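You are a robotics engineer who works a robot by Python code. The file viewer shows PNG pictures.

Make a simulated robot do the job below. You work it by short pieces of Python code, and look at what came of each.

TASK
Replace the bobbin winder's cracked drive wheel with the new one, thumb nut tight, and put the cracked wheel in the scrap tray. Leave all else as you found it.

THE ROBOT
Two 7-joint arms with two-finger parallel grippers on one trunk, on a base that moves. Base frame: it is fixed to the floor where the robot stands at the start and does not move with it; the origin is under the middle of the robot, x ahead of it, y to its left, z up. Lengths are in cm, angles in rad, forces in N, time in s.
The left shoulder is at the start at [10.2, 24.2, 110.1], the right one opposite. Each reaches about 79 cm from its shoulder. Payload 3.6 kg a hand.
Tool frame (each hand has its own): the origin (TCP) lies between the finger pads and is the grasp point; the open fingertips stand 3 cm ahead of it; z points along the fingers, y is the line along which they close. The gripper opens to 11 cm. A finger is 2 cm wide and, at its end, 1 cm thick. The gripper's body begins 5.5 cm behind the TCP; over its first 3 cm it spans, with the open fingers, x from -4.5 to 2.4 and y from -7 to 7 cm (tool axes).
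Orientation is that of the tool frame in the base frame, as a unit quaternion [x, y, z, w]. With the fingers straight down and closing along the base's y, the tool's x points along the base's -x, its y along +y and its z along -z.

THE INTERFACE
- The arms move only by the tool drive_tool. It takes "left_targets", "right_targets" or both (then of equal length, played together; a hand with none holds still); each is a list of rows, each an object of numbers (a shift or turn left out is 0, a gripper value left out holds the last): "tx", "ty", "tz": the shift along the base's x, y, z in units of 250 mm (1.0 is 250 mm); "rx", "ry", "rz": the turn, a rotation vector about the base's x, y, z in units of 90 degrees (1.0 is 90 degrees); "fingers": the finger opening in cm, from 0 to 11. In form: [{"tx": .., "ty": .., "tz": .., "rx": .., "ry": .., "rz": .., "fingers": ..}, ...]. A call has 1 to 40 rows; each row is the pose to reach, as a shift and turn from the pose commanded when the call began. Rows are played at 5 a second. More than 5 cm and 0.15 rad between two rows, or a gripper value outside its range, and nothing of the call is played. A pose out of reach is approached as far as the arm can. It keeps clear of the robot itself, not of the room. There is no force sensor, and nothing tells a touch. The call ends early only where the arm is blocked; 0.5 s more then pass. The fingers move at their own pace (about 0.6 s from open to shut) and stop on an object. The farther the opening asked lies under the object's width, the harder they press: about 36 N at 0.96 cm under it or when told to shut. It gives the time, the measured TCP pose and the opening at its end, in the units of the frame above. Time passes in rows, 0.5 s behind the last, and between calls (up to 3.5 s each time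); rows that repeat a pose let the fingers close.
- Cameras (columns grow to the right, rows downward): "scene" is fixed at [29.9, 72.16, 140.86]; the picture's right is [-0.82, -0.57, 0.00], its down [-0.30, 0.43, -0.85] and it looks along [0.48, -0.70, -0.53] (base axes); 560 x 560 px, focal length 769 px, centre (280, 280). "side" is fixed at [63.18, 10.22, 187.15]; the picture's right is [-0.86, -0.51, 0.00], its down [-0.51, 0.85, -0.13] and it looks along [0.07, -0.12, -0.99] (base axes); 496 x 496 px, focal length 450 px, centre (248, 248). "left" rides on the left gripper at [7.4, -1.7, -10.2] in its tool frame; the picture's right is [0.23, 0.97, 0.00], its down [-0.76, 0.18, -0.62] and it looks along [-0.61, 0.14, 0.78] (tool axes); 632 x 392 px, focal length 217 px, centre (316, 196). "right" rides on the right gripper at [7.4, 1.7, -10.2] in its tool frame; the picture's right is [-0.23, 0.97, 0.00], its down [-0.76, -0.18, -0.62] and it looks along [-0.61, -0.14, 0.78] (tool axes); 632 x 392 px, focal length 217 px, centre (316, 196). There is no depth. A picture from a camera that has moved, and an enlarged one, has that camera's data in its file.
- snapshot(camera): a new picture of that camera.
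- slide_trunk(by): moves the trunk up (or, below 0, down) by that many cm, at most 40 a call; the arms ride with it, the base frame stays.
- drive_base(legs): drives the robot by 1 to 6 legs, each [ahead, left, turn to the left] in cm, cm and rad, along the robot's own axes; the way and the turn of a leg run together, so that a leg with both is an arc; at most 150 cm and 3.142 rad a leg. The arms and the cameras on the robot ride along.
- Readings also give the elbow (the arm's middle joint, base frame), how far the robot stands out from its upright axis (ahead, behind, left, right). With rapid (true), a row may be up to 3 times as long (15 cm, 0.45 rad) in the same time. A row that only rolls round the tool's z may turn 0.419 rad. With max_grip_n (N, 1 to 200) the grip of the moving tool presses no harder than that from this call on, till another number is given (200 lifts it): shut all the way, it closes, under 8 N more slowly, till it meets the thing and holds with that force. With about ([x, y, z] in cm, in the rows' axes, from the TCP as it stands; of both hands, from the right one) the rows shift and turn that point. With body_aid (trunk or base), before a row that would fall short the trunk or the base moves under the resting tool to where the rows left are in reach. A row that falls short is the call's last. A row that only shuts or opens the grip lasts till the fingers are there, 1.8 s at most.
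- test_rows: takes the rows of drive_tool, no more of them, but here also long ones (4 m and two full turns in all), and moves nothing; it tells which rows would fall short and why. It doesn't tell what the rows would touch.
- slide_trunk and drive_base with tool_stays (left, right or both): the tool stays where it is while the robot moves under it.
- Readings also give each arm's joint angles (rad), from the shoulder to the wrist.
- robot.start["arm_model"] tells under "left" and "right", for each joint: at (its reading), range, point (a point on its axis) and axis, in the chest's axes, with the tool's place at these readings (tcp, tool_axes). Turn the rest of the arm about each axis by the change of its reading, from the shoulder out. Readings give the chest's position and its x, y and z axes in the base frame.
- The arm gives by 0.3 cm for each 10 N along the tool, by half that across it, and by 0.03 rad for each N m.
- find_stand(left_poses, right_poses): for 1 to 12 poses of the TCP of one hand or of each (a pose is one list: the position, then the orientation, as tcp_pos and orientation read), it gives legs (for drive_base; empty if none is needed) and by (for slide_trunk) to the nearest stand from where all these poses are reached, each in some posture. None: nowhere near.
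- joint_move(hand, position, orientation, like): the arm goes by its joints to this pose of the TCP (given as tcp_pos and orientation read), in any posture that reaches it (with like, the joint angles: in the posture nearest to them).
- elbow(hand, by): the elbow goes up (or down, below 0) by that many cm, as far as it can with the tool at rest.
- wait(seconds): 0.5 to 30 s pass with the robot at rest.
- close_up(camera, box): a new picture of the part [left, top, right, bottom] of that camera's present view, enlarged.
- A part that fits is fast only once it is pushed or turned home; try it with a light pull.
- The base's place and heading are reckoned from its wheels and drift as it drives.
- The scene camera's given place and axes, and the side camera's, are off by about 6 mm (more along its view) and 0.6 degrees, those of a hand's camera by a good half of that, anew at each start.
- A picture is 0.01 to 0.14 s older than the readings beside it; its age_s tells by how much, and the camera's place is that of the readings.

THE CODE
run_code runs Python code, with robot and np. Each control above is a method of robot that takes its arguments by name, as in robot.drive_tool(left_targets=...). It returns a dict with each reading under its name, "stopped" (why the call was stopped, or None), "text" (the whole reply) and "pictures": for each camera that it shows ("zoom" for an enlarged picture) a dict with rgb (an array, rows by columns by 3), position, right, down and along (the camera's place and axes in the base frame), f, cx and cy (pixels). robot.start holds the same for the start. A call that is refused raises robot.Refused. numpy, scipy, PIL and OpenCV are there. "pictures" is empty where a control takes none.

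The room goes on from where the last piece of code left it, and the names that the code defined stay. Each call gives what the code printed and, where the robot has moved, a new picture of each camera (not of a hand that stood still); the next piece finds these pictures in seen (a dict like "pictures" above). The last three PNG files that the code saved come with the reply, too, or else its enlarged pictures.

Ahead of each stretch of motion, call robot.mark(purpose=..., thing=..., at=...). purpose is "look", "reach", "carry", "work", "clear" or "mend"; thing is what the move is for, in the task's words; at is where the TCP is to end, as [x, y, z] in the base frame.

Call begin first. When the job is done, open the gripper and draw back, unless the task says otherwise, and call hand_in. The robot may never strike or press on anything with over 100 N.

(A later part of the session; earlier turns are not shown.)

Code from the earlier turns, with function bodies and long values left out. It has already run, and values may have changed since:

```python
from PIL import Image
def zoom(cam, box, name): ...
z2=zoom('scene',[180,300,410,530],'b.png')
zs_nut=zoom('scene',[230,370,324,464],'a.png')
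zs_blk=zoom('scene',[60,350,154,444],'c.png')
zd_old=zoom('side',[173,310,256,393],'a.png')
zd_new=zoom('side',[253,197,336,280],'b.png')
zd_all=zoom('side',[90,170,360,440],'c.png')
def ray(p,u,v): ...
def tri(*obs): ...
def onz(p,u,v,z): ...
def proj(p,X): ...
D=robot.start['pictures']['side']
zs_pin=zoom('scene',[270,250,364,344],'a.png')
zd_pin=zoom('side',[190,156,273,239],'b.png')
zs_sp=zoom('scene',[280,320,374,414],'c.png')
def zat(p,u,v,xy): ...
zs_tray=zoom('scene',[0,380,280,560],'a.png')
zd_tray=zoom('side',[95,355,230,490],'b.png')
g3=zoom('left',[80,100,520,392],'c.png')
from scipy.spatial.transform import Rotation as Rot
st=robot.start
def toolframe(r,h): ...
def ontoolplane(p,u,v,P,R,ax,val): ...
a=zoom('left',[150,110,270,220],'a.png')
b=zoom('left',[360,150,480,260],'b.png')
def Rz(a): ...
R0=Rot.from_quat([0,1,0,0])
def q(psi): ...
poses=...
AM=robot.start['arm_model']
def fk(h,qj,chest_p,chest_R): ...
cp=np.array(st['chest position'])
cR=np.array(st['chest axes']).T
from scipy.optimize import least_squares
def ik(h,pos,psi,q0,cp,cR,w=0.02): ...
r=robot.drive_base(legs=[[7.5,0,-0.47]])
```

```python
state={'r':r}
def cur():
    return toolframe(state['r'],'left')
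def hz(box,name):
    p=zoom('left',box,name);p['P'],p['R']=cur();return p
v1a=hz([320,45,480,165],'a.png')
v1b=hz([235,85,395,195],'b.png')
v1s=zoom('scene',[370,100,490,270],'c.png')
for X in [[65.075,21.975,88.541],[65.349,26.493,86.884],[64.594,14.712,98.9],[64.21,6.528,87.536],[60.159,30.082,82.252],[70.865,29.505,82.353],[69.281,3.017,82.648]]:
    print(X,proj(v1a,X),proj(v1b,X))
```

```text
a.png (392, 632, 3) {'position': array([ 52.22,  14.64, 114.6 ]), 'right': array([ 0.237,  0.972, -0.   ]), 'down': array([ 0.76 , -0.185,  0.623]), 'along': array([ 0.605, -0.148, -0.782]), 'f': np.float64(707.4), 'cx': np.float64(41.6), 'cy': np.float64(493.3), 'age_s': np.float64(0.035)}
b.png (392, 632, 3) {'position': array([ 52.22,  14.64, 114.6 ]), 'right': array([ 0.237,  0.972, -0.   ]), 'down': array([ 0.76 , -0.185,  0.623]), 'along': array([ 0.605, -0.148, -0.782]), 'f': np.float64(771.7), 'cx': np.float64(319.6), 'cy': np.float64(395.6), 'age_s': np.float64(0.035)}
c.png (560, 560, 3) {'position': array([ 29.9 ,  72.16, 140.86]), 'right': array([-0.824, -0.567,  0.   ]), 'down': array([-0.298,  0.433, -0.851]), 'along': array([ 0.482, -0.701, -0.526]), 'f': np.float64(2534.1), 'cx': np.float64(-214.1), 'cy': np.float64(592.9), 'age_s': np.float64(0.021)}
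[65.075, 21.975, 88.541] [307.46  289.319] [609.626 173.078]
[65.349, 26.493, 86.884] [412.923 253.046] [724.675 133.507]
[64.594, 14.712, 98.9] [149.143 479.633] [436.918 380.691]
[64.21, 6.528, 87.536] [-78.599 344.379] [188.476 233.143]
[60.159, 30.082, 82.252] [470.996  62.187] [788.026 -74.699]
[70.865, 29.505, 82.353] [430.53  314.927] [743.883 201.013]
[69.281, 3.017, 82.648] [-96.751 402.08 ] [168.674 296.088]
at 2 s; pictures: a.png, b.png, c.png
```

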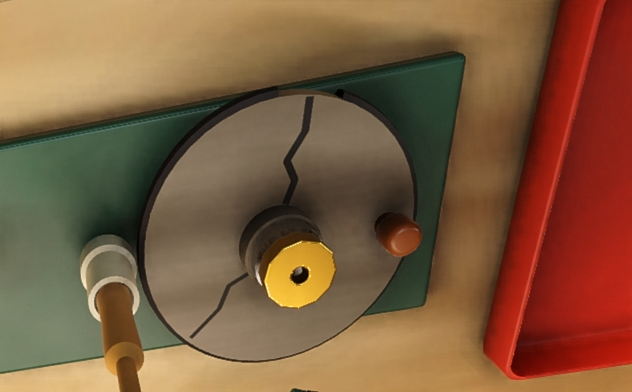

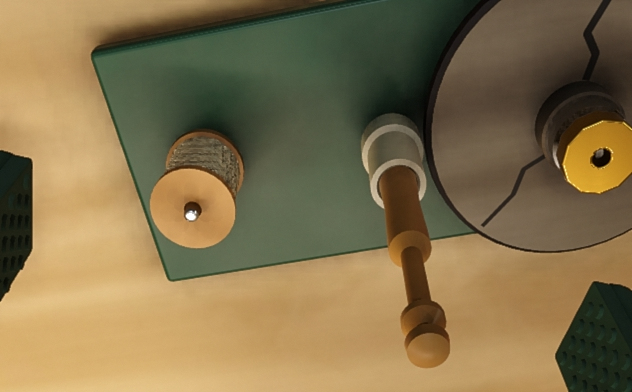

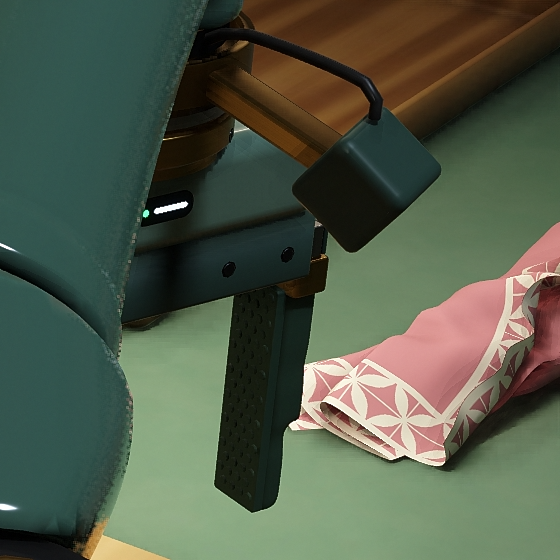

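```python
def psi_of(R): 
    M=R@R0.as_matrix().T; return np.degrees(np.arctan2(M[1,0],M[0,0]))
P,R=cur()
cmd={'p':P.copy(),'psi':psi_of(R),'f':11.0}
print(cmd)
def mkrows(pts):
    return [dict(tx=float((p[0]-cmd['p'][0])/25),ty=float((p[1]-cmd['p'][1])/25),tz=float((p[2]-cmd['p'][2])/25),rz=float((p[3]-cmd['psi'])/90),fingers=float(p[4])) for p in pts]
def here(): return np.r_[cmd['p'],cmd['psi'],cmd['f']]
def ease(t): return 0.5*t+0.5*(3*t*t-2*t**3)
def seg(a,b,n,e=True):
    a=np.array(a,float);b=np.array(b,float)
    return [a+(b-a)*(ease(k/n) if e else k/n) for k in range(1,n+1)]
def bez(ctrl,n):
    ctrl=[np.array(c,float) for c in ctrl];out=[]
    for k in range(1,n+1):
        t=ease(k/n);c=ctrl
        while len(c)>1: c=[c[i]*(1-t)+c[i+1]*t for i in range(len(c)-1)]
        out.append(c[0])
    return out
log=[]
def play(pts,quiet=False,**kw):
    pts=[np.array(p,float) for p in pts]
    r=robot.drive_tool(left_targets=mkrows(pts),**kw)
    state['r']=r
    cmd['p']=pts[-1][:3].copy();cmd['psi']=pts[-1][3];cmd['f']=pts[-1][4]
    P,R=cur();dpsi=(psi_of(R)-cmd['psi']+180)%360-180
    tilt=Rot.from_matrix(R@(Rz(cmd['psi'])*R0).as_matrix().T).as_rotvec(degrees=True)
    print('t',r['t'],'stop',r['stopped'],'cmd',here(),'P',P,'err',P-cmd['p'],'rot err',tilt,'w',r['left_width'],'j',np.round(r['left_joint angles'],2),'elb',r['left_elbow'])
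    log.append((here(),P,R,r['left_width']))
    if r['stopped']: print(r['text']); raise RuntimeError('stopped')
    return r
def test(pts):
    print(robot.test_rows(left_targets=mkrows([np.array(p,float) for p in pts]))['text'])
h=here()
pts=bez([h,[63.5,22.3,104.6,-65,6],[64.9,22,103.5,-88,4.6],[64.9,22,96.5,-90,4.6]],13)
print(np.array(pts))
test(pts+[[64.9,22,90.7,-90,4.6],[64.9,22,90.7,-170,4.6],[64.9,22,90.7,-245,4.6],[64.9,22,90.7,-100,4.6],[64.9,22,90.7,30,4.6]])
```

```text
{'p': array([ 59.48,  12.72, 104.39]), 'psi': np.float64(-26.82214369835496), 'f': 11.0}
[[ 60.028  14.003 104.41  -32.091  10.32 ]
 [ 60.7    15.509 104.406 -38.735   9.493]
 [ 61.431  17.049 104.346 -46.219   8.603]
 [ 62.161  18.47  104.191 -54.021   7.726]
 [ 62.841  19.669 103.904 -61.667   6.919]
 [ 63.438  20.595 103.448 -68.75    6.223]
 [ 63.929  21.244 102.8   -74.956   5.661]
 [ 64.308  21.651 101.953 -80.079   5.237]
 [ 64.578  21.871 100.929 -84.028   4.941]
 [ 64.752  21.968  99.778 -86.829   4.754]
 [ 64.849  21.998  98.581 -88.609   4.653]
 [ 64.891  22.001  97.446 -89.581   4.609]
 [ 64.9    22.     96.5   -90.      4.6  ]]
every row is in reach
at 2 s; pictures: scene, side
```

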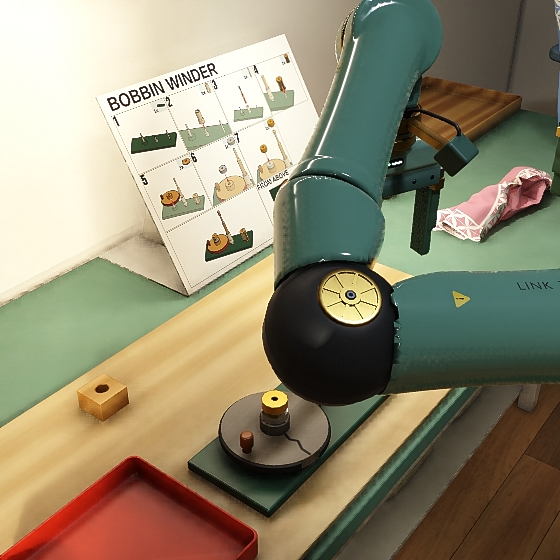

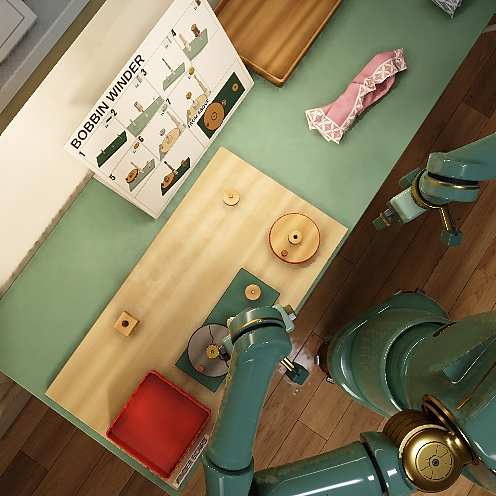

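```python
robot.mark(purpose='reach',thing='thumb nut',at=[64.9,22.0,90.7])
r=play(pts)
v2a=hz([240,60,400,200],'a.png')
v2s=zoom('scene',[190,250,390,450],'b.png')
```

```text
t 5.7 stop None cmd [ 64.9  22.   96.5 -90.    4.6] P [64.86 21.91 96.55] err [-0.04 -0.09  0.05] rot err [ 0.243 -0.081  0.162] w 4.58 j [ 1.47  1.57 -1.06  1.96  2.39 -2.16  0.05] elb [44.22, 41.49, 110.36]
a.png (392, 632, 3) {'position': array([ 63.13,  29.43, 106.65]), 'right': array([0.974, 0.228, 0.002]), 'down': array([ 0.177, -0.764,  0.621]), 'along': array([ 0.143, -0.604, -0.784]), 'f': np.float64(606.4), 'cx': np.float64(304.8), 'cy': np.float64(380.8), 'age_s': np.float64(0.04)}
b.png (560, 560, 3) {'position': array([ 29.9 ,  72.16, 140.86]), 'right': array([-0.824, -0.567,  0.   ]), 'down': array([-0.298,  0.433, -0.851]), 'along': array([ 0.482, -0.701, -0.526]), 'f': np.float64(2154.0), 'cx': np.float64(252.0), 'cy': np.float64(84.0), 'age_s': np.float64(0.026)}
at 6 s; pictures: scene, left, side, a.png, b.png
```

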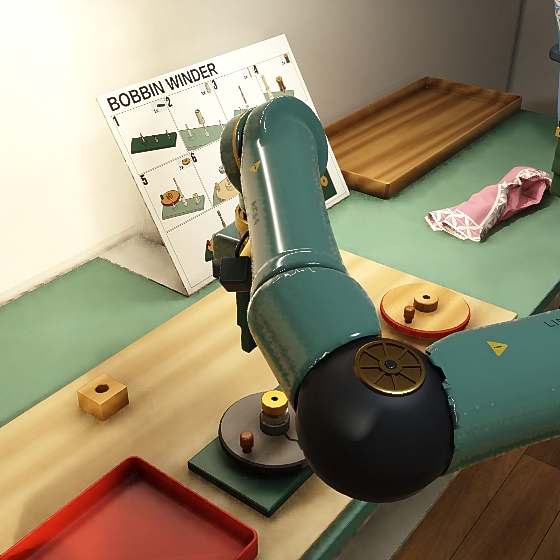

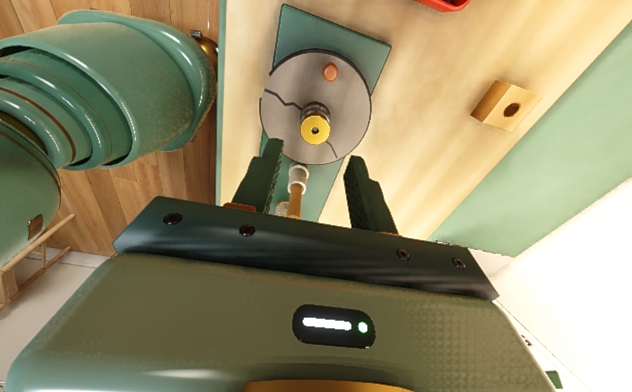

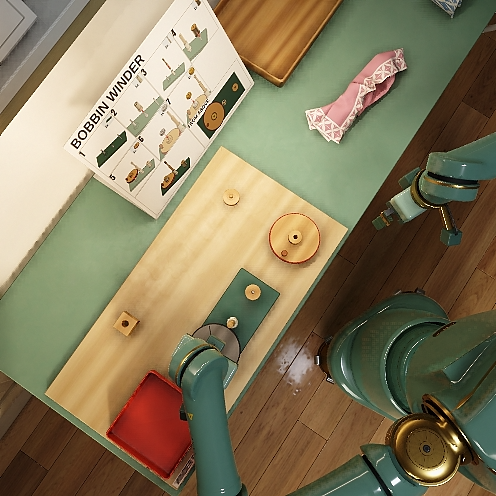

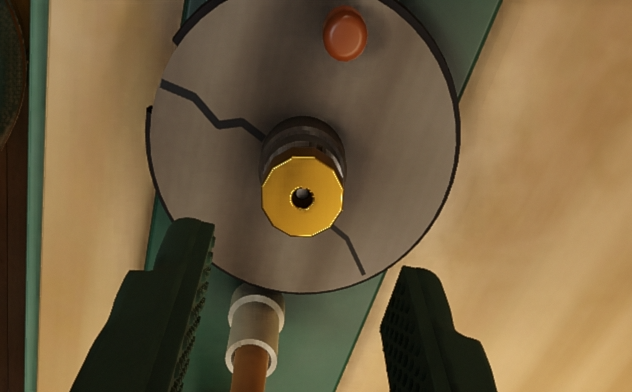

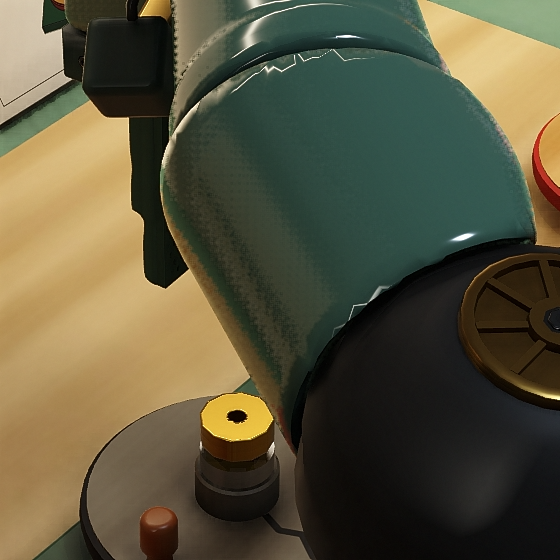

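```python
v2b=hz([262,95,368,161],'a.png')
v2c=hz([255,128,385,208],'b.png')
v2d=hz([260,0,410,93],'c.png')
```

```text
a.png (392, 632, 3) {'position': array([ 63.13,  29.43, 106.65]), 'right': array([0.974, 0.228, 0.002]), 'down': array([ 0.177, -0.764,  0.621]), 'along': array([ 0.143, -0.604, -0.784]), 'f': np.float64(1286.2), 'cx': np.float64(321.9), 'cy': np.float64(599.9), 'age_s': np.float64(0.04)}
b.png (392, 632, 3) {'position': array([ 63.13,  29.43, 106.65]), 'right': array([0.974, 0.228, 0.002]), 'down': array([ 0.177, -0.764,  0.621]), 'along': array([ 0.143, -0.604, -0.784]), 'f': np.float64(1052.8), 'cx': np.float64(296.6), 'cy': np.float64(332.1), 'age_s': np.float64(0.04)}
c.png (392, 632, 3) {'position': array([ 63.13,  29.43, 106.65]), 'right': array([0.974, 0.228, 0.002]), 'down': array([ 0.177, -0.764,  0.621]), 'along': array([ 0.143, -0.604, -0.784]), 'f': np.float64(912.4), 'cx': np.float64(235.9), 'cy': np.float64(825.8), 'age_s': np.float64(0.04)}
at 6 s; pictures: a.png, b.png, c.png
```

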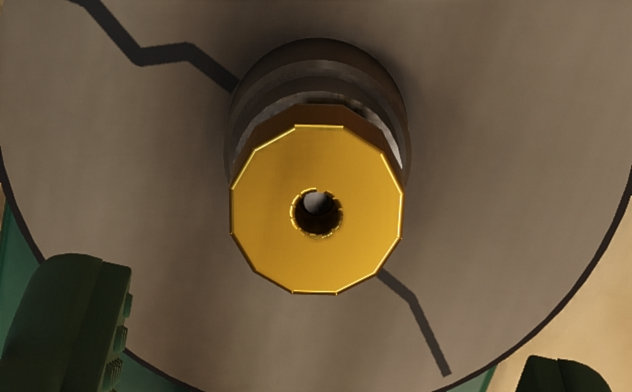

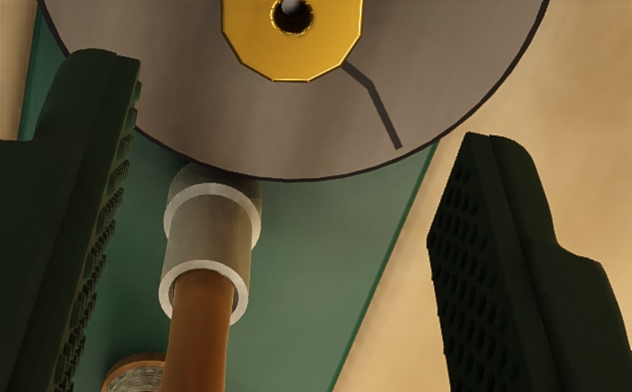

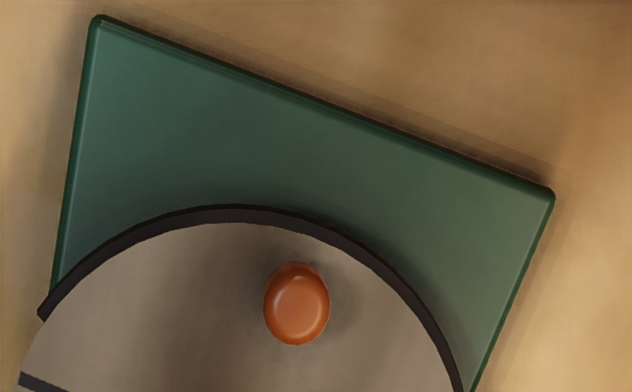

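```python
v2e=hz([450,70,560,140],'a.png')
zs_new2=zoom('scene',[378,262,472,356],'b.png')
zd_blk=zoom('side',[85,282,168,365],'c.png')
```

```text
a.png (392, 632, 3) {'position': array([ 63.13,  29.43, 106.65]), 'right': array([0.974, 0.228, 0.002]), 'down': array([ 0.177, -0.764,  0.621]), 'along': array([ 0.143, -0.604, -0.784]), 'f': np.float64(1212.7), 'cx': np.float64(-742.4), 'cy': np.float64(705.6), 'age_s': np.float64(0.04)}
b.png (560, 560, 3) {'position': array([ 29.9 ,  72.16, 140.86]), 'right': array([-0.824, -0.567,  0.   ]), 'down': array([-0.298,  0.433, -0.851]), 'along': array([ 0.482, -0.701, -0.526]), 'f': np.float64(4583.0), 'cx': np.float64(-583.8), 'cy': np.float64(107.2), 'age_s': np.float64(0.026)}
c.png (496, 496, 3) {'position': array([ 63.18,  10.22, 187.15]), 'right': array([-0.859, -0.511,  0.   ]), 'down': array([-0.507,  0.852, -0.134]), 'along': array([ 0.068, -0.115, -0.991]), 'f': np.float64(2688.8), 'cx': np.float64(974.1), 'cy': np.float64(-203.2), 'age_s': np.float64(0.045)}
at 6 s; pictures: a.png, b.png, c.png
```

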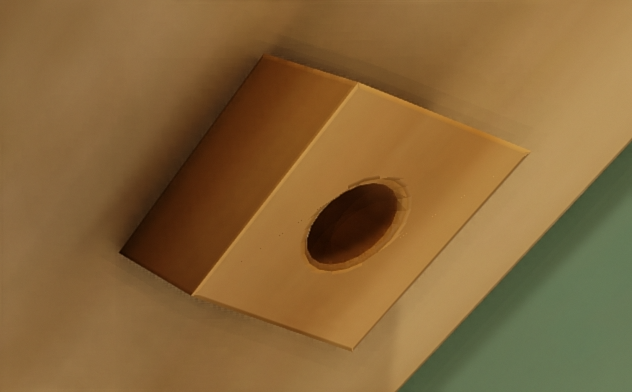

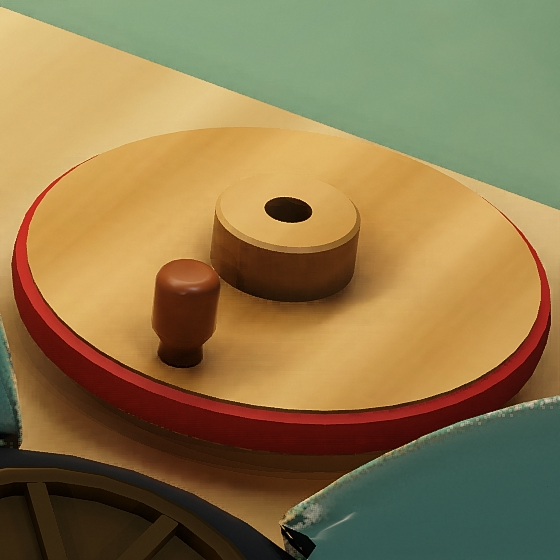

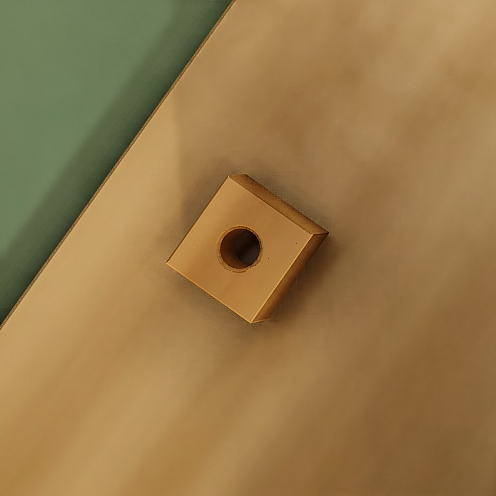

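```python
fa,fb=a,b
def camR(p):
    M=np.array([p['right'],p['down'],p['along']],float).T
    U,_,Vt=np.linalg.svd(M);return U@Vt
# nominal mount
mp=np.array([7.4,-1.7,-10.2])
Ms=[];
for p in [v1a,v2a]:
    Ms.append(p['R'].T@camR(p));print(p['R'].T@(np.array(p['position'])-p['P']))
P0_,R0_=toolframe(st,'left');Ms.append(R0_.T@camR(st['pictures']['left']))
mR=Rot.from_matrix(Ms).mean().as_matrix();print(mR.T)
obs=[]
def ob(name,*L):
    for cam,p,u,v in L: obs.append((name,cam,p,u,v))
ob('nut',('S',zs_nut,266,171),('D',zd_old,235.5,250),('H',v1a,300,275),('H',v2b,316.5,212))
ob('k1',('S',zs_nut,356,413),('D',zd_old,290,295),('H',v1a,293,180),('H',v2b,189,52))
ob('k2',('S',zs_nut,405,423),('D',zd_old,313,299),('H',v1a,287,162),('H',v2b,138,56))
ob('k3',('S',zs_nut,427,467),('D',zd_old,322,329),('H',v1a,305,130),('H',v2a,194,97))
ob('k4',('S',zs_nut,480,504),('D',zd_old,348,352),('H',v1a,310,97),('H',v2a,161,83))
ob('f2',('D',zd_old,224,146),('H',v1a,219,310),('H',v2b,412,297))
ob('f3',('D',zd_old,218.5,95),('H',v1a,191,337),('H',v2b,448,375))
ob('NL',('S',z2,217,517),('D',zd_old,247,491),('H',v1a,462,56),('H',v2d,98,20))
ob('FL',('S',z2,21,396),('D',zd_old,16,329),('H',v1a,424,304),('H',v2d,551,199))
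ob('FR',('S',z2,372,101),('D',zd_all,278,181),('H',v1b,170,279))
ob('b00',('S',zs_blk,398,216),('D',zd_blk,312,235),('H',v2e,193,294))
ob('b01',('S',zs_blk,241,323),('D',zd_blk,251,323),('H',v2e,358,83))
ob('b11',('S',zs_blk,100,241),('D',zd_blk,167,263),('H',v2e,529,152))
ob('b10',('S',zs_blk,259,137),('D',zd_blk,229,176),('H',v2e,353,350))
ob('bb00',('S',zs_blk,411,319),('D',zd_blk,329,233),('H',v2e,120,252))
ob('bb01',('S',zs_blk,256,428),('H',v2e,265,55))
ob('spool',('S',zs_sp,449,98),('D',zd_all,299,224),('H',v1b,191,214))
ob('bob',('S',zs_pin,287,206),('D',zd_old,341,91),('H',v1b,428,350))
ob('newhub',('S',zs_new2,288,209.5),('D',zd_new,253.5,238))
ob('pin',('S',zs_pin,269,93),('D',zd_pin,245,238))
tipobs=[(fa,406,69,1,-1,11),(fa,407,163,-1,-1,11),(fb,221,50,1,1,11),(fb,181,123,-1,1,11),(v2c,140,60,1,-1,4.6),(v2c,467,131,1,1,4.6),(v2c,427,242,-1,1,4.6)]
def corr(p,off):
    Rc=camR(p);o=np.array(p['position'])+Rc@off[:3];Rn=Rc@Rot.from_rotvec(off[3:]).as_matrix()
    return dict(position=o,right=Rn[:,0],down=Rn[:,1],along=Rn[:,2],f=p['f'],cx=p['cx'],cy=p['cy'],rgb=p.get('rgb'))
def toolcam(p,off):
    return corr(dict(position=mp,right=mR[:,0],down=mR[:,1],along=mR[:,2],f=p['f'],cx=p['cx'],cy=p['cy'],rgb=p.get('rgb')),off)
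def ba():
    names=list(dict.fromkeys(o[0] for o in obs))
    X0=[tri(*[(o[2],o[3],o[4]) for o in obs if o[0]==n])[0] for n in names]
    x0=np.r_[np.zeros(18),0.7,0.1,3.0,np.ravel(X0)]
    def f(x):
        off={'S':x[:6],'D':x[6:12],'H':x[12:18]};X=x[21:].reshape(-1,3);res=[]
        for n,c,p,u,v in obs:
            sg=3 if n in('NL','FL','FR','bob','spool') else 1.5
            res+=list((proj(corr(p,off[c]),X[names.index(n)])-[u,v])/sg)
        for p,u,v,sx,sy,w in tipobs:
            res+=list((proj(toolcam(p,off['H']),[sx*x[18],sy*(w/2+x[19]),x[20]])-[u,v])/2)
        res+=list(x[:3]/0.7)+list(x[3:6]/0.01)+list(x[6:9]/0.7)+list(x[9:12]/0.01)+list(x[12:15]/0.35)+list(x[15:18]/0.006)+[(x[20]-3)/0.08]
        return np.array(res)
    s=least_squares(f,x0);x=s.x
    cov=np.linalg.inv(s.jac.T@s.jac);sd=np.sqrt(np.diag(cov))
    print('rms',np.sqrt(np.mean(s.fun**2)),'S',x[:6],'D',x[6:12],'H',x[12:18],'tip',x[18:21],sep='\n')
    for i,n in enumerate(names): print(n,x[21+3*i:24+3*i],sd[21+3*i:24+3*i])
    bad=[(obs[i][0],obs[i][1],np.round(s.fun[2*i:2*i+2],1)) for i in range(len(obs)) if np.abs(s.fun[2*i:2*i+2]).max()>1.5];print(bad)
    print(s.fun[2*len(obs):2*len(obs)+2*len(tipobs)])
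    return {'S':x[:6],'D':x[6:12],'H':x[12:18]},{n:x[21+3*i:24+3*i] for i,n in enumerate(names)}
OFF,PT=ba()
```

```text
[  7.345  -1.562 -10.21 ]
[  7.568  -1.694 -10.07 ]
[[ 0.227  0.974  0.   ]
 [-0.762  0.178 -0.623]
 [-0.607  0.141  0.782]]
rms
0.3530013025795171
S
[-0.383  0.184  0.115 -0.006  0.007  0.003]
D
[-0.021  0.013  0.387 -0.002  0.002  0.001]
H
[ 0.091  0.377 -0.478  0.004 -0.002 -0.003]
tip
[0.977 0.093 3.024]
nut [64.85  22.054 87.895] [0.025 0.04  0.13 ]
k1 [62.392 22.864 84.148] [0.035 0.041 0.135]
k2 [61.559 22.594 84.151] [0.037 0.042 0.133]
k3 [60.622 23.332 84.207] [0.042 0.047 0.133]
k4 [59.423 23.534 84.177] [0.045 0.048 0.131]
f2 [67.323 19.432 84.228] [0.033 0.046 0.164]
f3 [68.48  17.963 84.172] [0.035 0.049 0.166]
NL [59.986 30.219 81.621] [0.065 0.068 0.19 ]
FL [70.624 29.55  81.778] [0.077 0.062 0.224]
FR [68.975  2.953 81.815] [0.191 0.217 0.36 ]
b00 [83.109 25.495 83.365] [0.09  0.053 0.178]
b01 [83.332 29.437 83.397] [0.093 0.054 0.174]
b11 [87.343 29.194 83.32 ] [0.11  0.059 0.183]
b10 [87.061 25.257 83.361] [0.107 0.059 0.187]
bb00 [83.123 25.492 80.755] [0.09  0.052 0.189]
bb01 [83.384 29.441 80.767] [0.098 0.054 0.184]
spool [63.916  6.562 86.866] [0.109 0.156 0.219]
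bob [64.403 14.722 98.223] [0.068 0.067 0.133]
newhub [61.963 -9.428 84.442] [0.1   0.158 0.242]
pin [ 79.97  -10.485  82.737] [0.114 0.187 0.296]
[]
[ 0.196  0.164 -0.451 -0.316 -0.482 -0.312 -0.196  1.194  0.22   0.001
  0.379  0.221  0.045 -0.453]
at 6 s; pictures: none, as the robot has not moved
```

```python
A=PT['nut'][:2].copy()
def H(p): return corr(p,OFF['H'])
def SC(p): return corr(p,OFF['S'])
def DC(p): return corr(p,OFF['D'])
vs=[(294,125),(344,126),(384,153),(403,195),(402,236),(377,274),(338,295),(292,293),(253,270),(230,232),(231,189),(253,149)]
W=np.array([onz(H(v2b),u,v,87.86) for u,v in vs]);c=W.mean(0);print(c,np.linalg.norm(W-c,axis=1),np.degrees(np.arctan2(*(W-c)[:,1::-1].T))%30)
zz=SC(zs_nut);o=zz['position'];h=(o[:2]-A);h/=np.linalg.norm(h)
for nm,v,r in [('nut top front',223,1.38),('nut bottom front',267,1.38),('washer top front',287,1.4),('washer bottom',325,1.4),('hub chamfer',338,1.6),('hub bottom',393,1.6)]:
    print(nm,zat(zz,266,v,A+h*r))
hh=H(v2b);h2=hh['position'][:2]-A;h2/=np.linalg.norm(h2)
for nm,v,r in [('nut top',125,1.36),('nut bottom',103,1.36),('washer top',91,1.4),('washer bot',75,1.4),('hub ch',60,1.6),('hub bot',38,1.6)]:
    print(nm,zat(hh,319,v,A+h2*r))
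print('post top',tri((hh,316,202),(DC(zd_old),237,249.5)), zat(hh,316,202,A))
print('knob',tri((zz,100,385),(DC(zd_old),168,351),(H(v2d),297,309)))
print('tray',[onz(DC(zd_tray),u,v,83.1) for u,v in [(210,54),(428,207),(268,457),(40,297)]],tri((SC(zs_tray),515,508),(DC(zd_tray),426,209)))
```

```text
[64.857 22.021 87.86 ] [1.391 1.396 1.38  1.358 1.386 1.386 1.401 1.385 1.382 1.393 1.368 1.379] [27.191 26.242 25.875 25.561 27.924 27.146 27.297 26.329 25.676 25.801
 27.043 27.158]
nut top front [64.068 23.19  87.922]
nut bottom front [64.07  23.192 86.923]
washer top front [64.06  23.209 86.482]
washer bottom [64.061 23.21  85.603]
hub chamfer [63.949 23.375 85.485]
hub bottom [63.951 23.377 84.193]
nut top [64.574 23.385 87.992]
nut bottom [64.571 23.385 86.957]
washer top [64.56  23.423 86.489]
washer bot [64.558 23.423 85.644]
hub ch [64.512 23.617 85.527]
hub bot [64.508 23.616 84.231]
post top (array([64.844, 22.058, 87.498]), [0.009, 0.009]) [64.836 22.05  87.48 ]
knob (array([65.142, 26.602, 86.257]), [0.012, 0.026, 0.034])
tray [array([74.548, 32.87 , 83.1  ]), array([58.434, 33.767, 83.1  ]), array([59.184, 50.763, 83.1  ]), array([75.73 , 50.048, 83.1  ])] (array([58.54 , 33.951, 83.16 ]), [0.07, 0.07])
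at 6 s; pictures: none, as the robot has not moved
```

```python
def implied(p):
    Rt=camR(p)@mR.T;return np.array(p['position'])-Rt@mp,Rt
print(implied(v1a)[0],implied(v2a)[0])
tc=toolcam(g3,OFF['H'])
for nm,u,v in [('rail bl',123,129),('rail br',544,196)]:
    o,d=ray(tc,u,v);print(nm,o+d*(-5.5-o[2])/d[2])
h=here()
ax,ay=64.90,22.04
# roll-dominated descent; rail passes the bobbin while still above its top
n=20
pts=[]
for k in range(1,n+1):
    t=k/n
    s=min(1,t/0.9); s2=0.8*s+0.2*(3*s*s-2*s**3)
    z=96.5-(96.5-93.6)*min(1,t/0.7) - (93.6-90.0)*(ease((t-0.7)/0.3) if t>0.7 else 0)
    pts.append([ax,ay,z,-90+(-228.4+90)*s2,4.4 if k>1 else 4.6])
pts=np.array(pts);pts[:,4]=4.6;print(np.abs(np.diff(pts[:,3])).max());print(pts[:,2:4].T)
robot.mark(purpose='reach',thing='thumb nut',at=[ax,ay,90.0])
r=play(pts)
v3a=hz([262,120,368,186],'a.png')
v3b=hz([200,20,480,200],'b.png')
v3s=zoom('scene',[225,350,325,450],'c.png')
print(implied(v3a)[0],proj(H(v3a),PT['nut']))
```

```text
[ 59.593  12.823 104.4  ] [64.863 22.06  96.434]
rail bl [ 2.18  -5.554 -5.5  ]
rail br [ 2.334  5.561 -5.5  ]
8.448285322359425
[[  96.293   96.086   95.879   95.671   95.464   95.257   95.05    94.843
    94.636   94.429   94.221   94.014   93.807   93.6     93.167   92.533
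    91.8     91.067   90.433   90.   ]
 [ -96.398 -103.251 -110.504 -118.098 -125.976 -134.083 -142.36  -150.752
  -159.2   -167.648 -176.04  -184.317 -192.424 -200.302 -207.896 -215.149
  -222.002 -228.4   -228.4   -228.4  ]]
t 10.0 stop None cmd [  64.9    22.04   90.   -228.4     4.6 ] P [64.95 22.11 90.13] err [0.05 0.07 0.13] rot err [-0.152 -0.058  0.091] w 4.58 j [ 1.27  1.58 -1.08  1.97  2.15 -1.86 -2.54] elb [43.5, 41.79, 110.23]
a.png (392, 632, 3) {'position': array([ 71.21,  17.7 , 100.29]), 'right': array([-0.578, -0.816,  0.002]), 'down': array([-0.639,  0.454,  0.621]), 'along': array([-0.507,  0.358, -0.784]), 'f': np.float64(1286.2), 'cx': np.float64(321.9), 'cy': np.float64(451.4), 'age_s': np.float64(0.045)}
b.png (392, 632, 3) {'position': array([ 71.21,  17.7 , 100.29]), 'right': array([-0.578, -0.816,  0.002]), 'down': array([-0.639,  0.454,  0.621]), 'along': array([-0.507,  0.358, -0.784]), 'f': np.float64(471.6), 'cx': np.float64(263.7), 'cy': np.float64(383.3), 'age_s': np.float64(0.045)}
c.png (560, 560, 3) {'position': array([ 29.9 ,  72.16, 140.86]), 'right': array([-0.824, -0.567,  0.   ]), 'down': array([-0.298,  0.433, -0.851]), 'along': array([ 0.482, -0.701, -0.526]), 'f': np.float64(4308.0), 'cx': np.float64(308.0), 'cy': np.float64(-392.0), 'age_s': np.float64(0.032)}
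[65.037 22.074 90.07 ] [326.422 282.911]
at 10 s; pictures: scene, left, side, a.png, b.png, c.png
```

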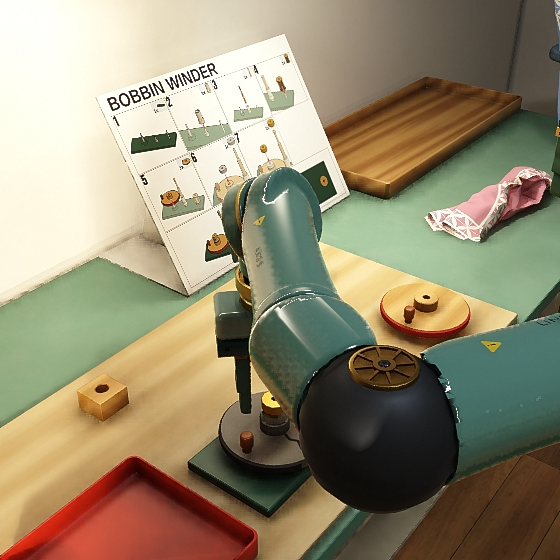

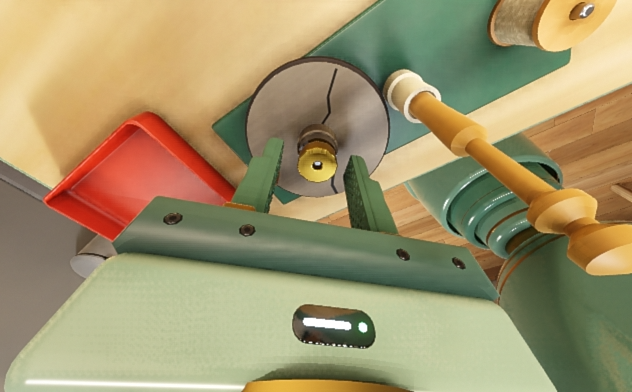

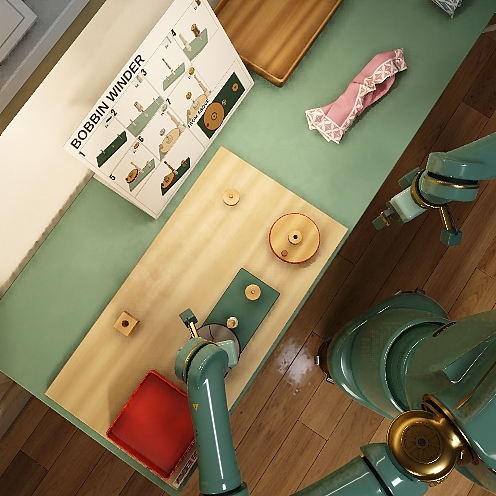

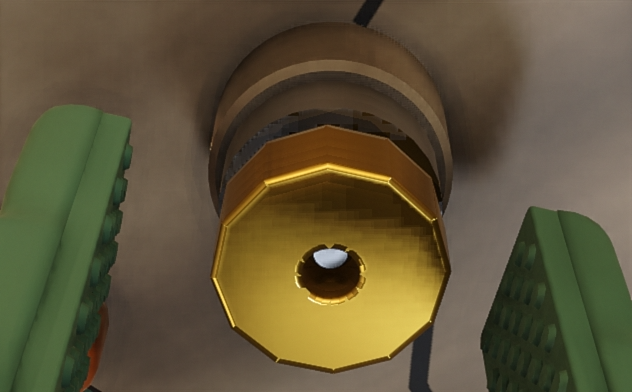

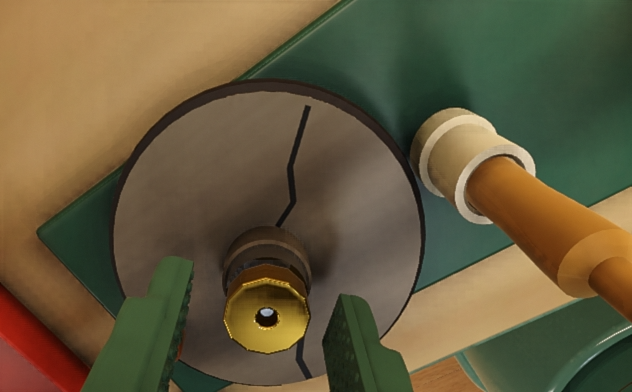

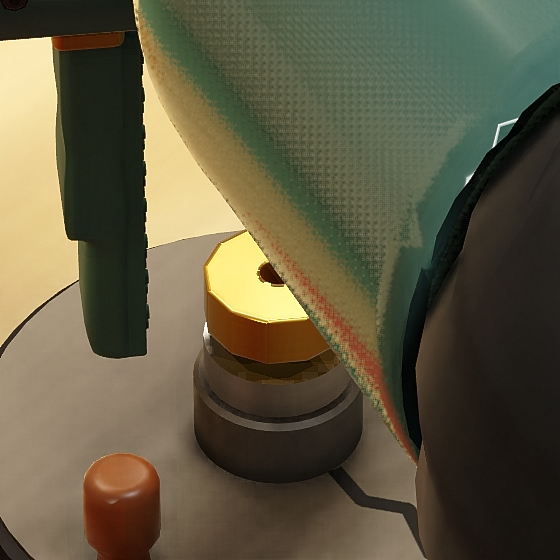

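```python
def intool(p,u,v,z):
    o,d=ray(toolcam(p,OFF['H']),u,v);return o+d*(z-o[2])/d[2]
vs=[(328,163),(391,177),(437,218),(450,270),(434,321),(391,359),(333,372),(277,360),(233,326),(212,276),(222,221),(264,180)]
for z in [2.0,2.1,2.2]:
    W=np.array([intool(v3a,u,v,z) for u,v in vs]);c=W.mean(0);print(z,c,np.linalg.norm(W-c,axis=1).mean(),(np.degrees(np.arctan2(*(W-c)[:,1::-1].T))+15)%30-15, intool(v3a,331,274,z))
print('tips',intool(v3a,131,119,3.02),intool(v3a,530,207,3.02),intool(v3a,481,343,3.02))
Pi,Ri=implied(v3a)
for sx in (1,-1): print(proj(SC(v3s),Pi+Ri@[sx*0.98,-2.39,3.02]))
print(proj(SC(v3s),PT['nut']))
ob('nut',('H',v3a,331,274));ob('f2',('H',v3b,291,166));ob('f3',('H',v3b,308,106));ob('FL',('H',v3b,38,233))
tipobs+=[(v3a,131,119,1,-1,4.6),(v3a,530,207,1,1,4.6),(v3a,481,343,-1,1,4.6)]
OFF2,PT2=ba()
print('bobbin head in tool', [intool(robot.start['pictures']['left'],u,v,-8.0) for u,v in [(600,250)]])
```

```text
2.0 [0.122 0.149 2.   ] 1.3686451989442245 [-14.771 -14.894 -14.238  14.893  14.69  -14.752 -14.435 -14.934  14.945
 -14.821 -14.496  14.585] [0.113 0.151 2.   ]
2.1 [0.065 0.162 2.1  ] 1.3793301035967458 [-14.771 -14.894 -14.238  14.893  14.69  -14.752 -14.435 -14.934  14.945
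 -14.821 -14.496  14.585] [0.056 0.165 2.1  ]
2.2 [0.008 0.176 2.2  ] 1.3900150082492668 [-14.771 -14.894 -14.238  14.893  14.69  -14.752 -14.435 -14.934  14.945
 -14.821 -14.496  14.585] [-0.001  0.179  2.2  ]
tips [ 0.978 -2.394  3.02 ] [0.967 2.384 3.02 ] [-1.016  2.401  3.02 ]
[136.412 280.462]
[146.776 350.774]
[277.872 272.745]
rms
0.41361202097171856
S
[-0.463  0.062  0.151 -0.008  0.008  0.   ]
D
[-0.147 -0.003  0.413 -0.001  0.003  0.   ]
H
[ 0.127  0.397 -0.31   0.007 -0.004 -0.005]
tip
[0.968 0.059 3.018]
nut [64.849 21.99  87.742] [0.02  0.016 0.091]
k1 [62.378 22.804 83.994] [0.03  0.031 0.111]
k2 [61.544 22.533 84.   ] [0.032 0.031 0.11 ]
k3 [60.609 23.269 84.056] [0.038 0.037 0.11 ]
k4 [59.408 23.47  84.031] [0.04  0.038 0.109]
f2 [67.335 19.33  83.954] [0.025 0.027 0.127]
f3 [68.483 17.891 83.96 ] [0.026 0.03  0.13 ]
NL [59.96  30.167 81.463] [0.059 0.061 0.174]
FL [70.637 29.502 81.543] [0.062 0.056 0.173]
FR [68.978  2.884 81.636] [0.19  0.214 0.352]
b00 [83.131 25.443 83.119] [0.085 0.044 0.143]
b01 [83.353 29.393 83.156] [0.088 0.045 0.139]
b11 [87.373 29.152 83.062] [0.104 0.049 0.145]
b10 [87.092 25.206 83.099] [0.102 0.049 0.149]
bb00 [83.137 25.443 80.504] [0.086 0.044 0.155]
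bb01 [83.389 29.404 80.528] [0.093 0.047 0.152]
spool [63.913  6.511 86.731] [0.108 0.153 0.208]
bob [64.424 14.684 98.112] [0.067 0.064 0.12 ]
newhub [61.969 -9.542 84.272] [0.096 0.148 0.229]
pin [ 80.013 -10.611  82.479] [0.11  0.177 0.278]
[]
[-0.323 -0.188 -0.982 -0.531  0.188  0.129  0.389  1.763  0.605 -0.016
  0.095  0.365 -0.272 -0.106  0.531 -0.032  0.154 -0.195 -0.227 -0.967]
bobbin head in tool [array([ 5.235,  4.835, -8.   ])]
at 10 s; pictures: none, as the robot has not moved
```

```python
OFF,PT=OFF2,PT2
ax,ay=64.81,21.94
robot.mark(purpose='work',thing='thumb nut',at=[ax,ay,90.0])
pts=[[ax,ay,89.95,-228.4,3.6],[ax,ay,89.95,-228.4,1.6],[ax,ay,89.95,-228.4,1.6],[ax,ay,89.95,-228.4,1.6]]
pts+=seg(pts[-1],[ax,ay,89.97,-198.4,1.6],5)
r=play(pts)
v4a=hz([262,120,368,186],'a.png')
v4b=hz([200,20,480,200],'b.png')
def marks(p,names):
    return {n:np.round(proj(H(p),PT[n])) for n in names}
print(implied(v4a)[0],marks(v4b,['nut','f2','f3','FL','k2','NL']))
v4s=zoom('scene',[180,300,410,530],'c.png')
```

```text
t 12.4 stop None cmd [  64.81   21.94   89.97 -198.4     1.6 ] P [64.79 21.98 90.16] err [-0.02  0.04  0.19] rot err [-0.018 -0.113 -0.016] w 2.61 j [ 1.25  1.58 -1.05  1.98  2.15 -1.86 -2.01] elb [43.5, 41.79, 110.23]
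a.png (392, 632, 3) {'position': array([ 72.47,  21.28, 100.34]), 'right': array([-0.091, -0.996,  0.001]), 'down': array([-0.781,  0.072,  0.62 ]), 'along': array([-0.618,  0.056, -0.784]), 'f': np.float64(1286.2), 'cx': np.float64(321.9), 'cy': np.float64(451.4), 'age_s': np.float64(0.048)}
b.png (392, 632, 3) {'position': array([ 72.47,  21.28, 100.34]), 'right': array([-0.091, -0.996,  0.001]), 'down': array([-0.781,  0.072,  0.62 ]), 'along': array([-0.618,  0.056, -0.784]), 'f': np.float64(471.6), 'cx': np.float64(263.7), 'cy': np.float64(383.3), 'age_s': np.float64(0.048)}
[64.939 21.974 90.118] {'nut': array([261., 317.]), 'f2': array([332., 193.]), 'f3': array([376., 153.]), 'FL': array([ 37., 103.]), 'k2': array([256., 342.]), 'NL': array([107., 352.])}
c.png (560, 560, 3) {'position': array([ 29.9 ,  72.16, 140.86]), 'right': array([-0.824, -0.567,  0.   ]), 'down': array([-0.298,  0.433, -0.851]), 'along': array([ 0.482, -0.701, -0.526]), 'f': np.float64(1873.1), 'cx': np.float64(243.5), 'cy': np.float64(-48.7), 'age_s': np.float64(0.035)}
at 12 s; pictures: scene, left, side, a.png, b.png, c.png
```

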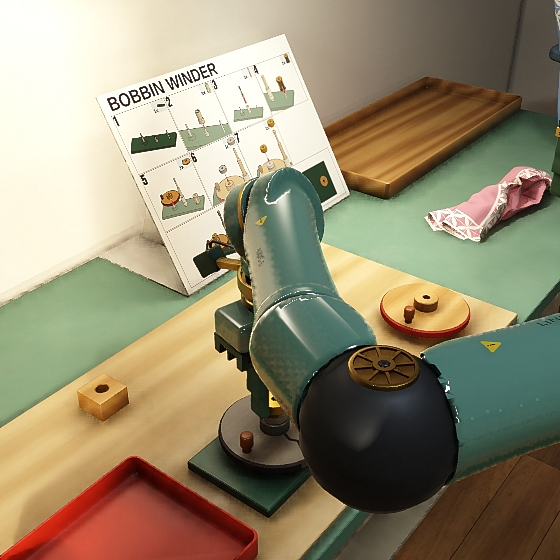

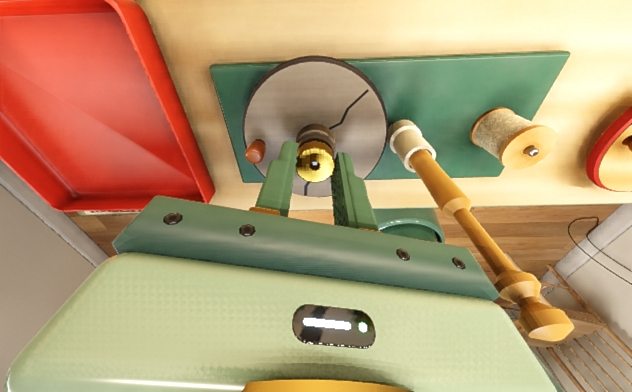

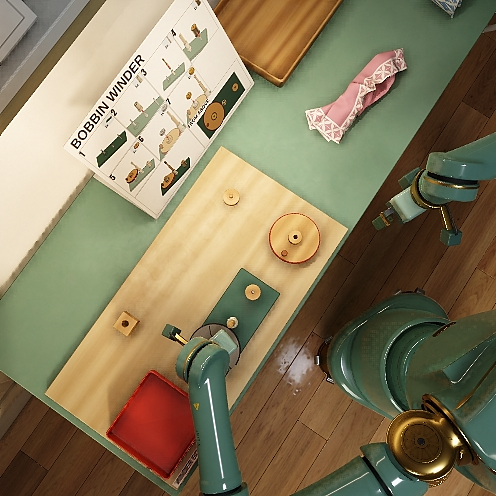

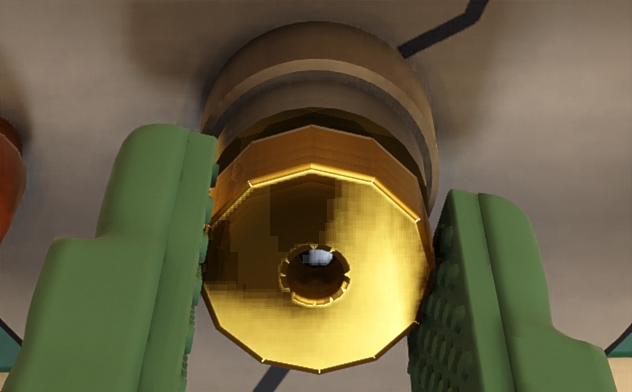

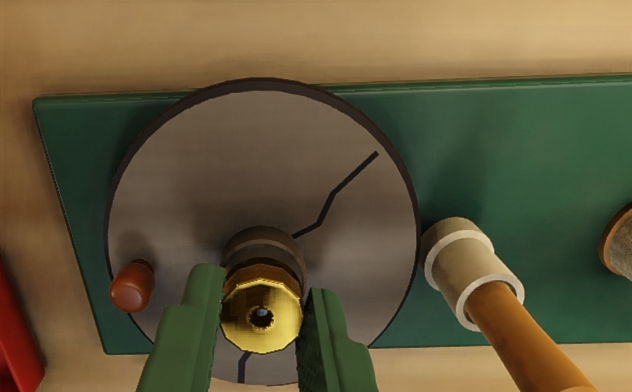

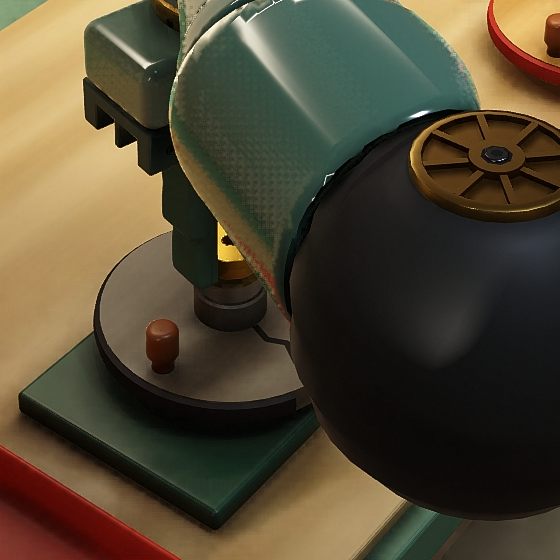

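```python
def ramp(a,b,n,edge=0.2):
    # trapezoid-speed path
    a=np.array(a,float);b=np.array(b,float)
    t=(np.arange(n)+0.5)/n;v=np.minimum(1,np.minimum(t,1-t)/edge*0.8+0.2);s=np.cumsum(v)/v.sum()
    return [a+(b-a)*k for k in s]
pts=ramp(here(),[ax,ay,90.12,41.6,1.6],16)
print(np.abs(np.diff(np.array(pts)[:,3])).max())
try:
    r=play(pts)
except robot.Refused as e:
    print('refused',e)
    pts=ramp(here(),[ax,ay,90.12,41.6,1.6],35)
    r=play(pts)
v5a=hz([262,120,368,186],'a.png')
v5b=hz([200,20,480,200],'b.png')
print(implied(v5a)[0],marks(v5b,['nut','f2','f3','k2','k3','k4']))
v5s=zoom('scene',[230,370,324,464],'c.png')
```

```text
17.843866171003725
t 16.0 stop None cmd [64.81 21.94 90.12 41.6   1.6 ] P [64.89 21.95 90.04] err [ 0.08  0.01 -0.08] rot err [-0.081  0.214  0.236] w 2.61 j [ 1.09  1.58 -0.9   1.97  2.16 -1.86  2.18] elb [43.75, 41.8, 110.17]
a.png (392, 632, 3) {'position': array([ 60.58,  15.7 , 100.38]), 'right': array([-0.818,  0.575,  0.002]), 'down': array([0.452, 0.641, 0.621]), 'along': array([ 0.356,  0.509, -0.784]), 'f': np.float64(1286.2), 'cx': np.float64(321.9), 'cy': np.float64(451.4), 'age_s': np.float64(0.036)}
b.png (392, 632, 3) {'position': array([ 60.58,  15.7 , 100.38]), 'right': array([-0.818,  0.575,  0.002]), 'down': array([0.452, 0.641, 0.621]), 'along': array([ 0.356,  0.509, -0.784]), 'f': np.float64(471.6), 'cx': np.float64(263.7), 'cy': np.float64(383.3), 'age_s': np.float64(0.036)}
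[64.928 21.891 90.16 ] {'nut': array([265., 315.]), 'f2': array([169., 246.]), 'f3': array([119., 232.]), 'k2': array([349., 228.]), 'k3': array([382., 230.]), 'k4': array([415., 215.])}
c.png (560, 560, 3) {'position': array([ 29.9 ,  72.16, 140.86]), 'right': array([-0.824, -0.567,  0.   ]), 'down': array([-0.298,  0.433, -0.851]), 'along': array([ 0.482, -0.701, -0.526]), 'f': np.float64(4583.0), 'cx': np.float64(297.9), 'cy': np.float64(-536.2), 'age_s': np.float64(0.023)}
at 16 s; pictures: scene, left, side, a.png, b.png, c.png
```

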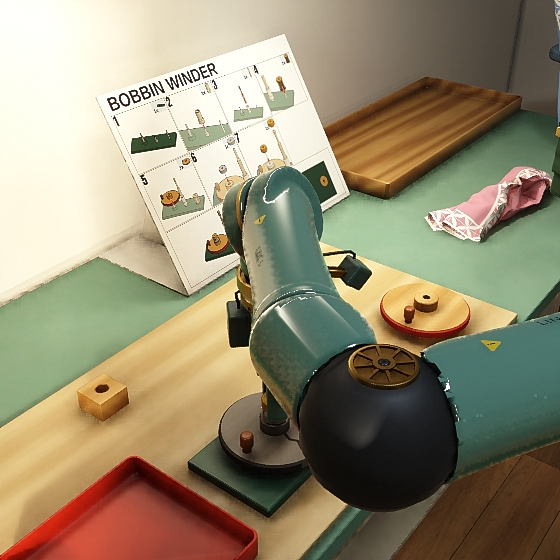

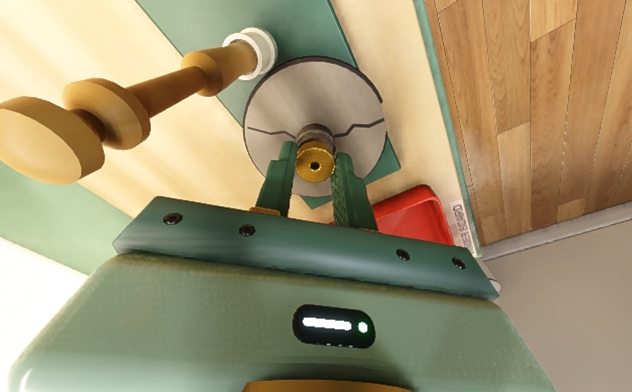

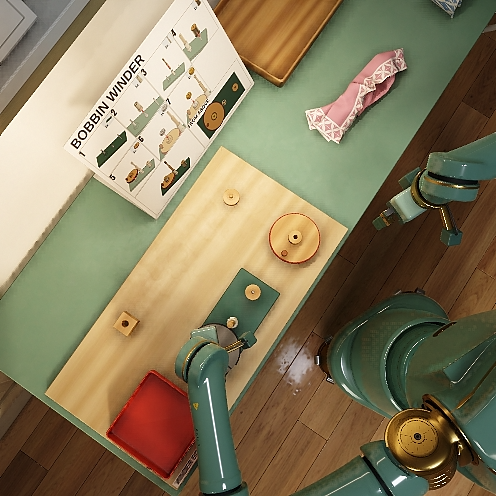

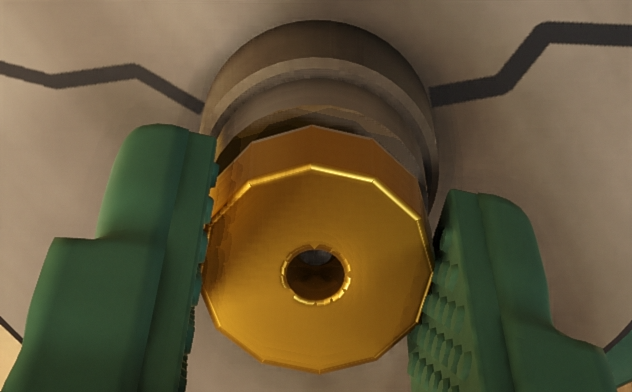

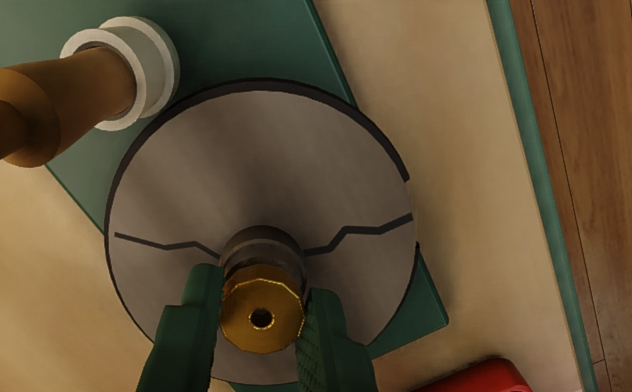

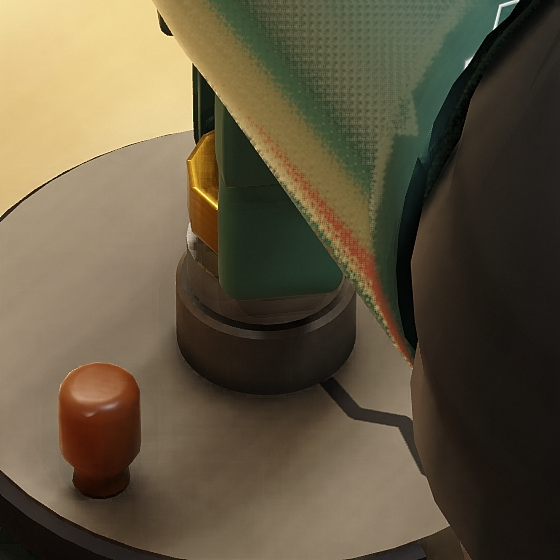

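```python
def crop(p,box,s): return np.array(Image.fromarray(p['rgb']).crop(box).resize(((box[2]-box[0])*s,(box[3]-box[1])*s),Image.BICUBIC))
def side_by(ims,name): Image.fromarray(np.hstack(ims)).save(name)
side_by([crop(p,(170,110,250,310),4) for p in (zs_nut,v5s)],'a.png')
side_by([crop(p,(270,230,380,320),4) for p in (v3a,v4a,v5a)],'b.png')
side_by([crop(p,(270,5,380,185),4) for p in (v3a,v4a,v5a)],'c.png')
```

```text
at 16 s; pictures: a.png, b.png, c.png
```

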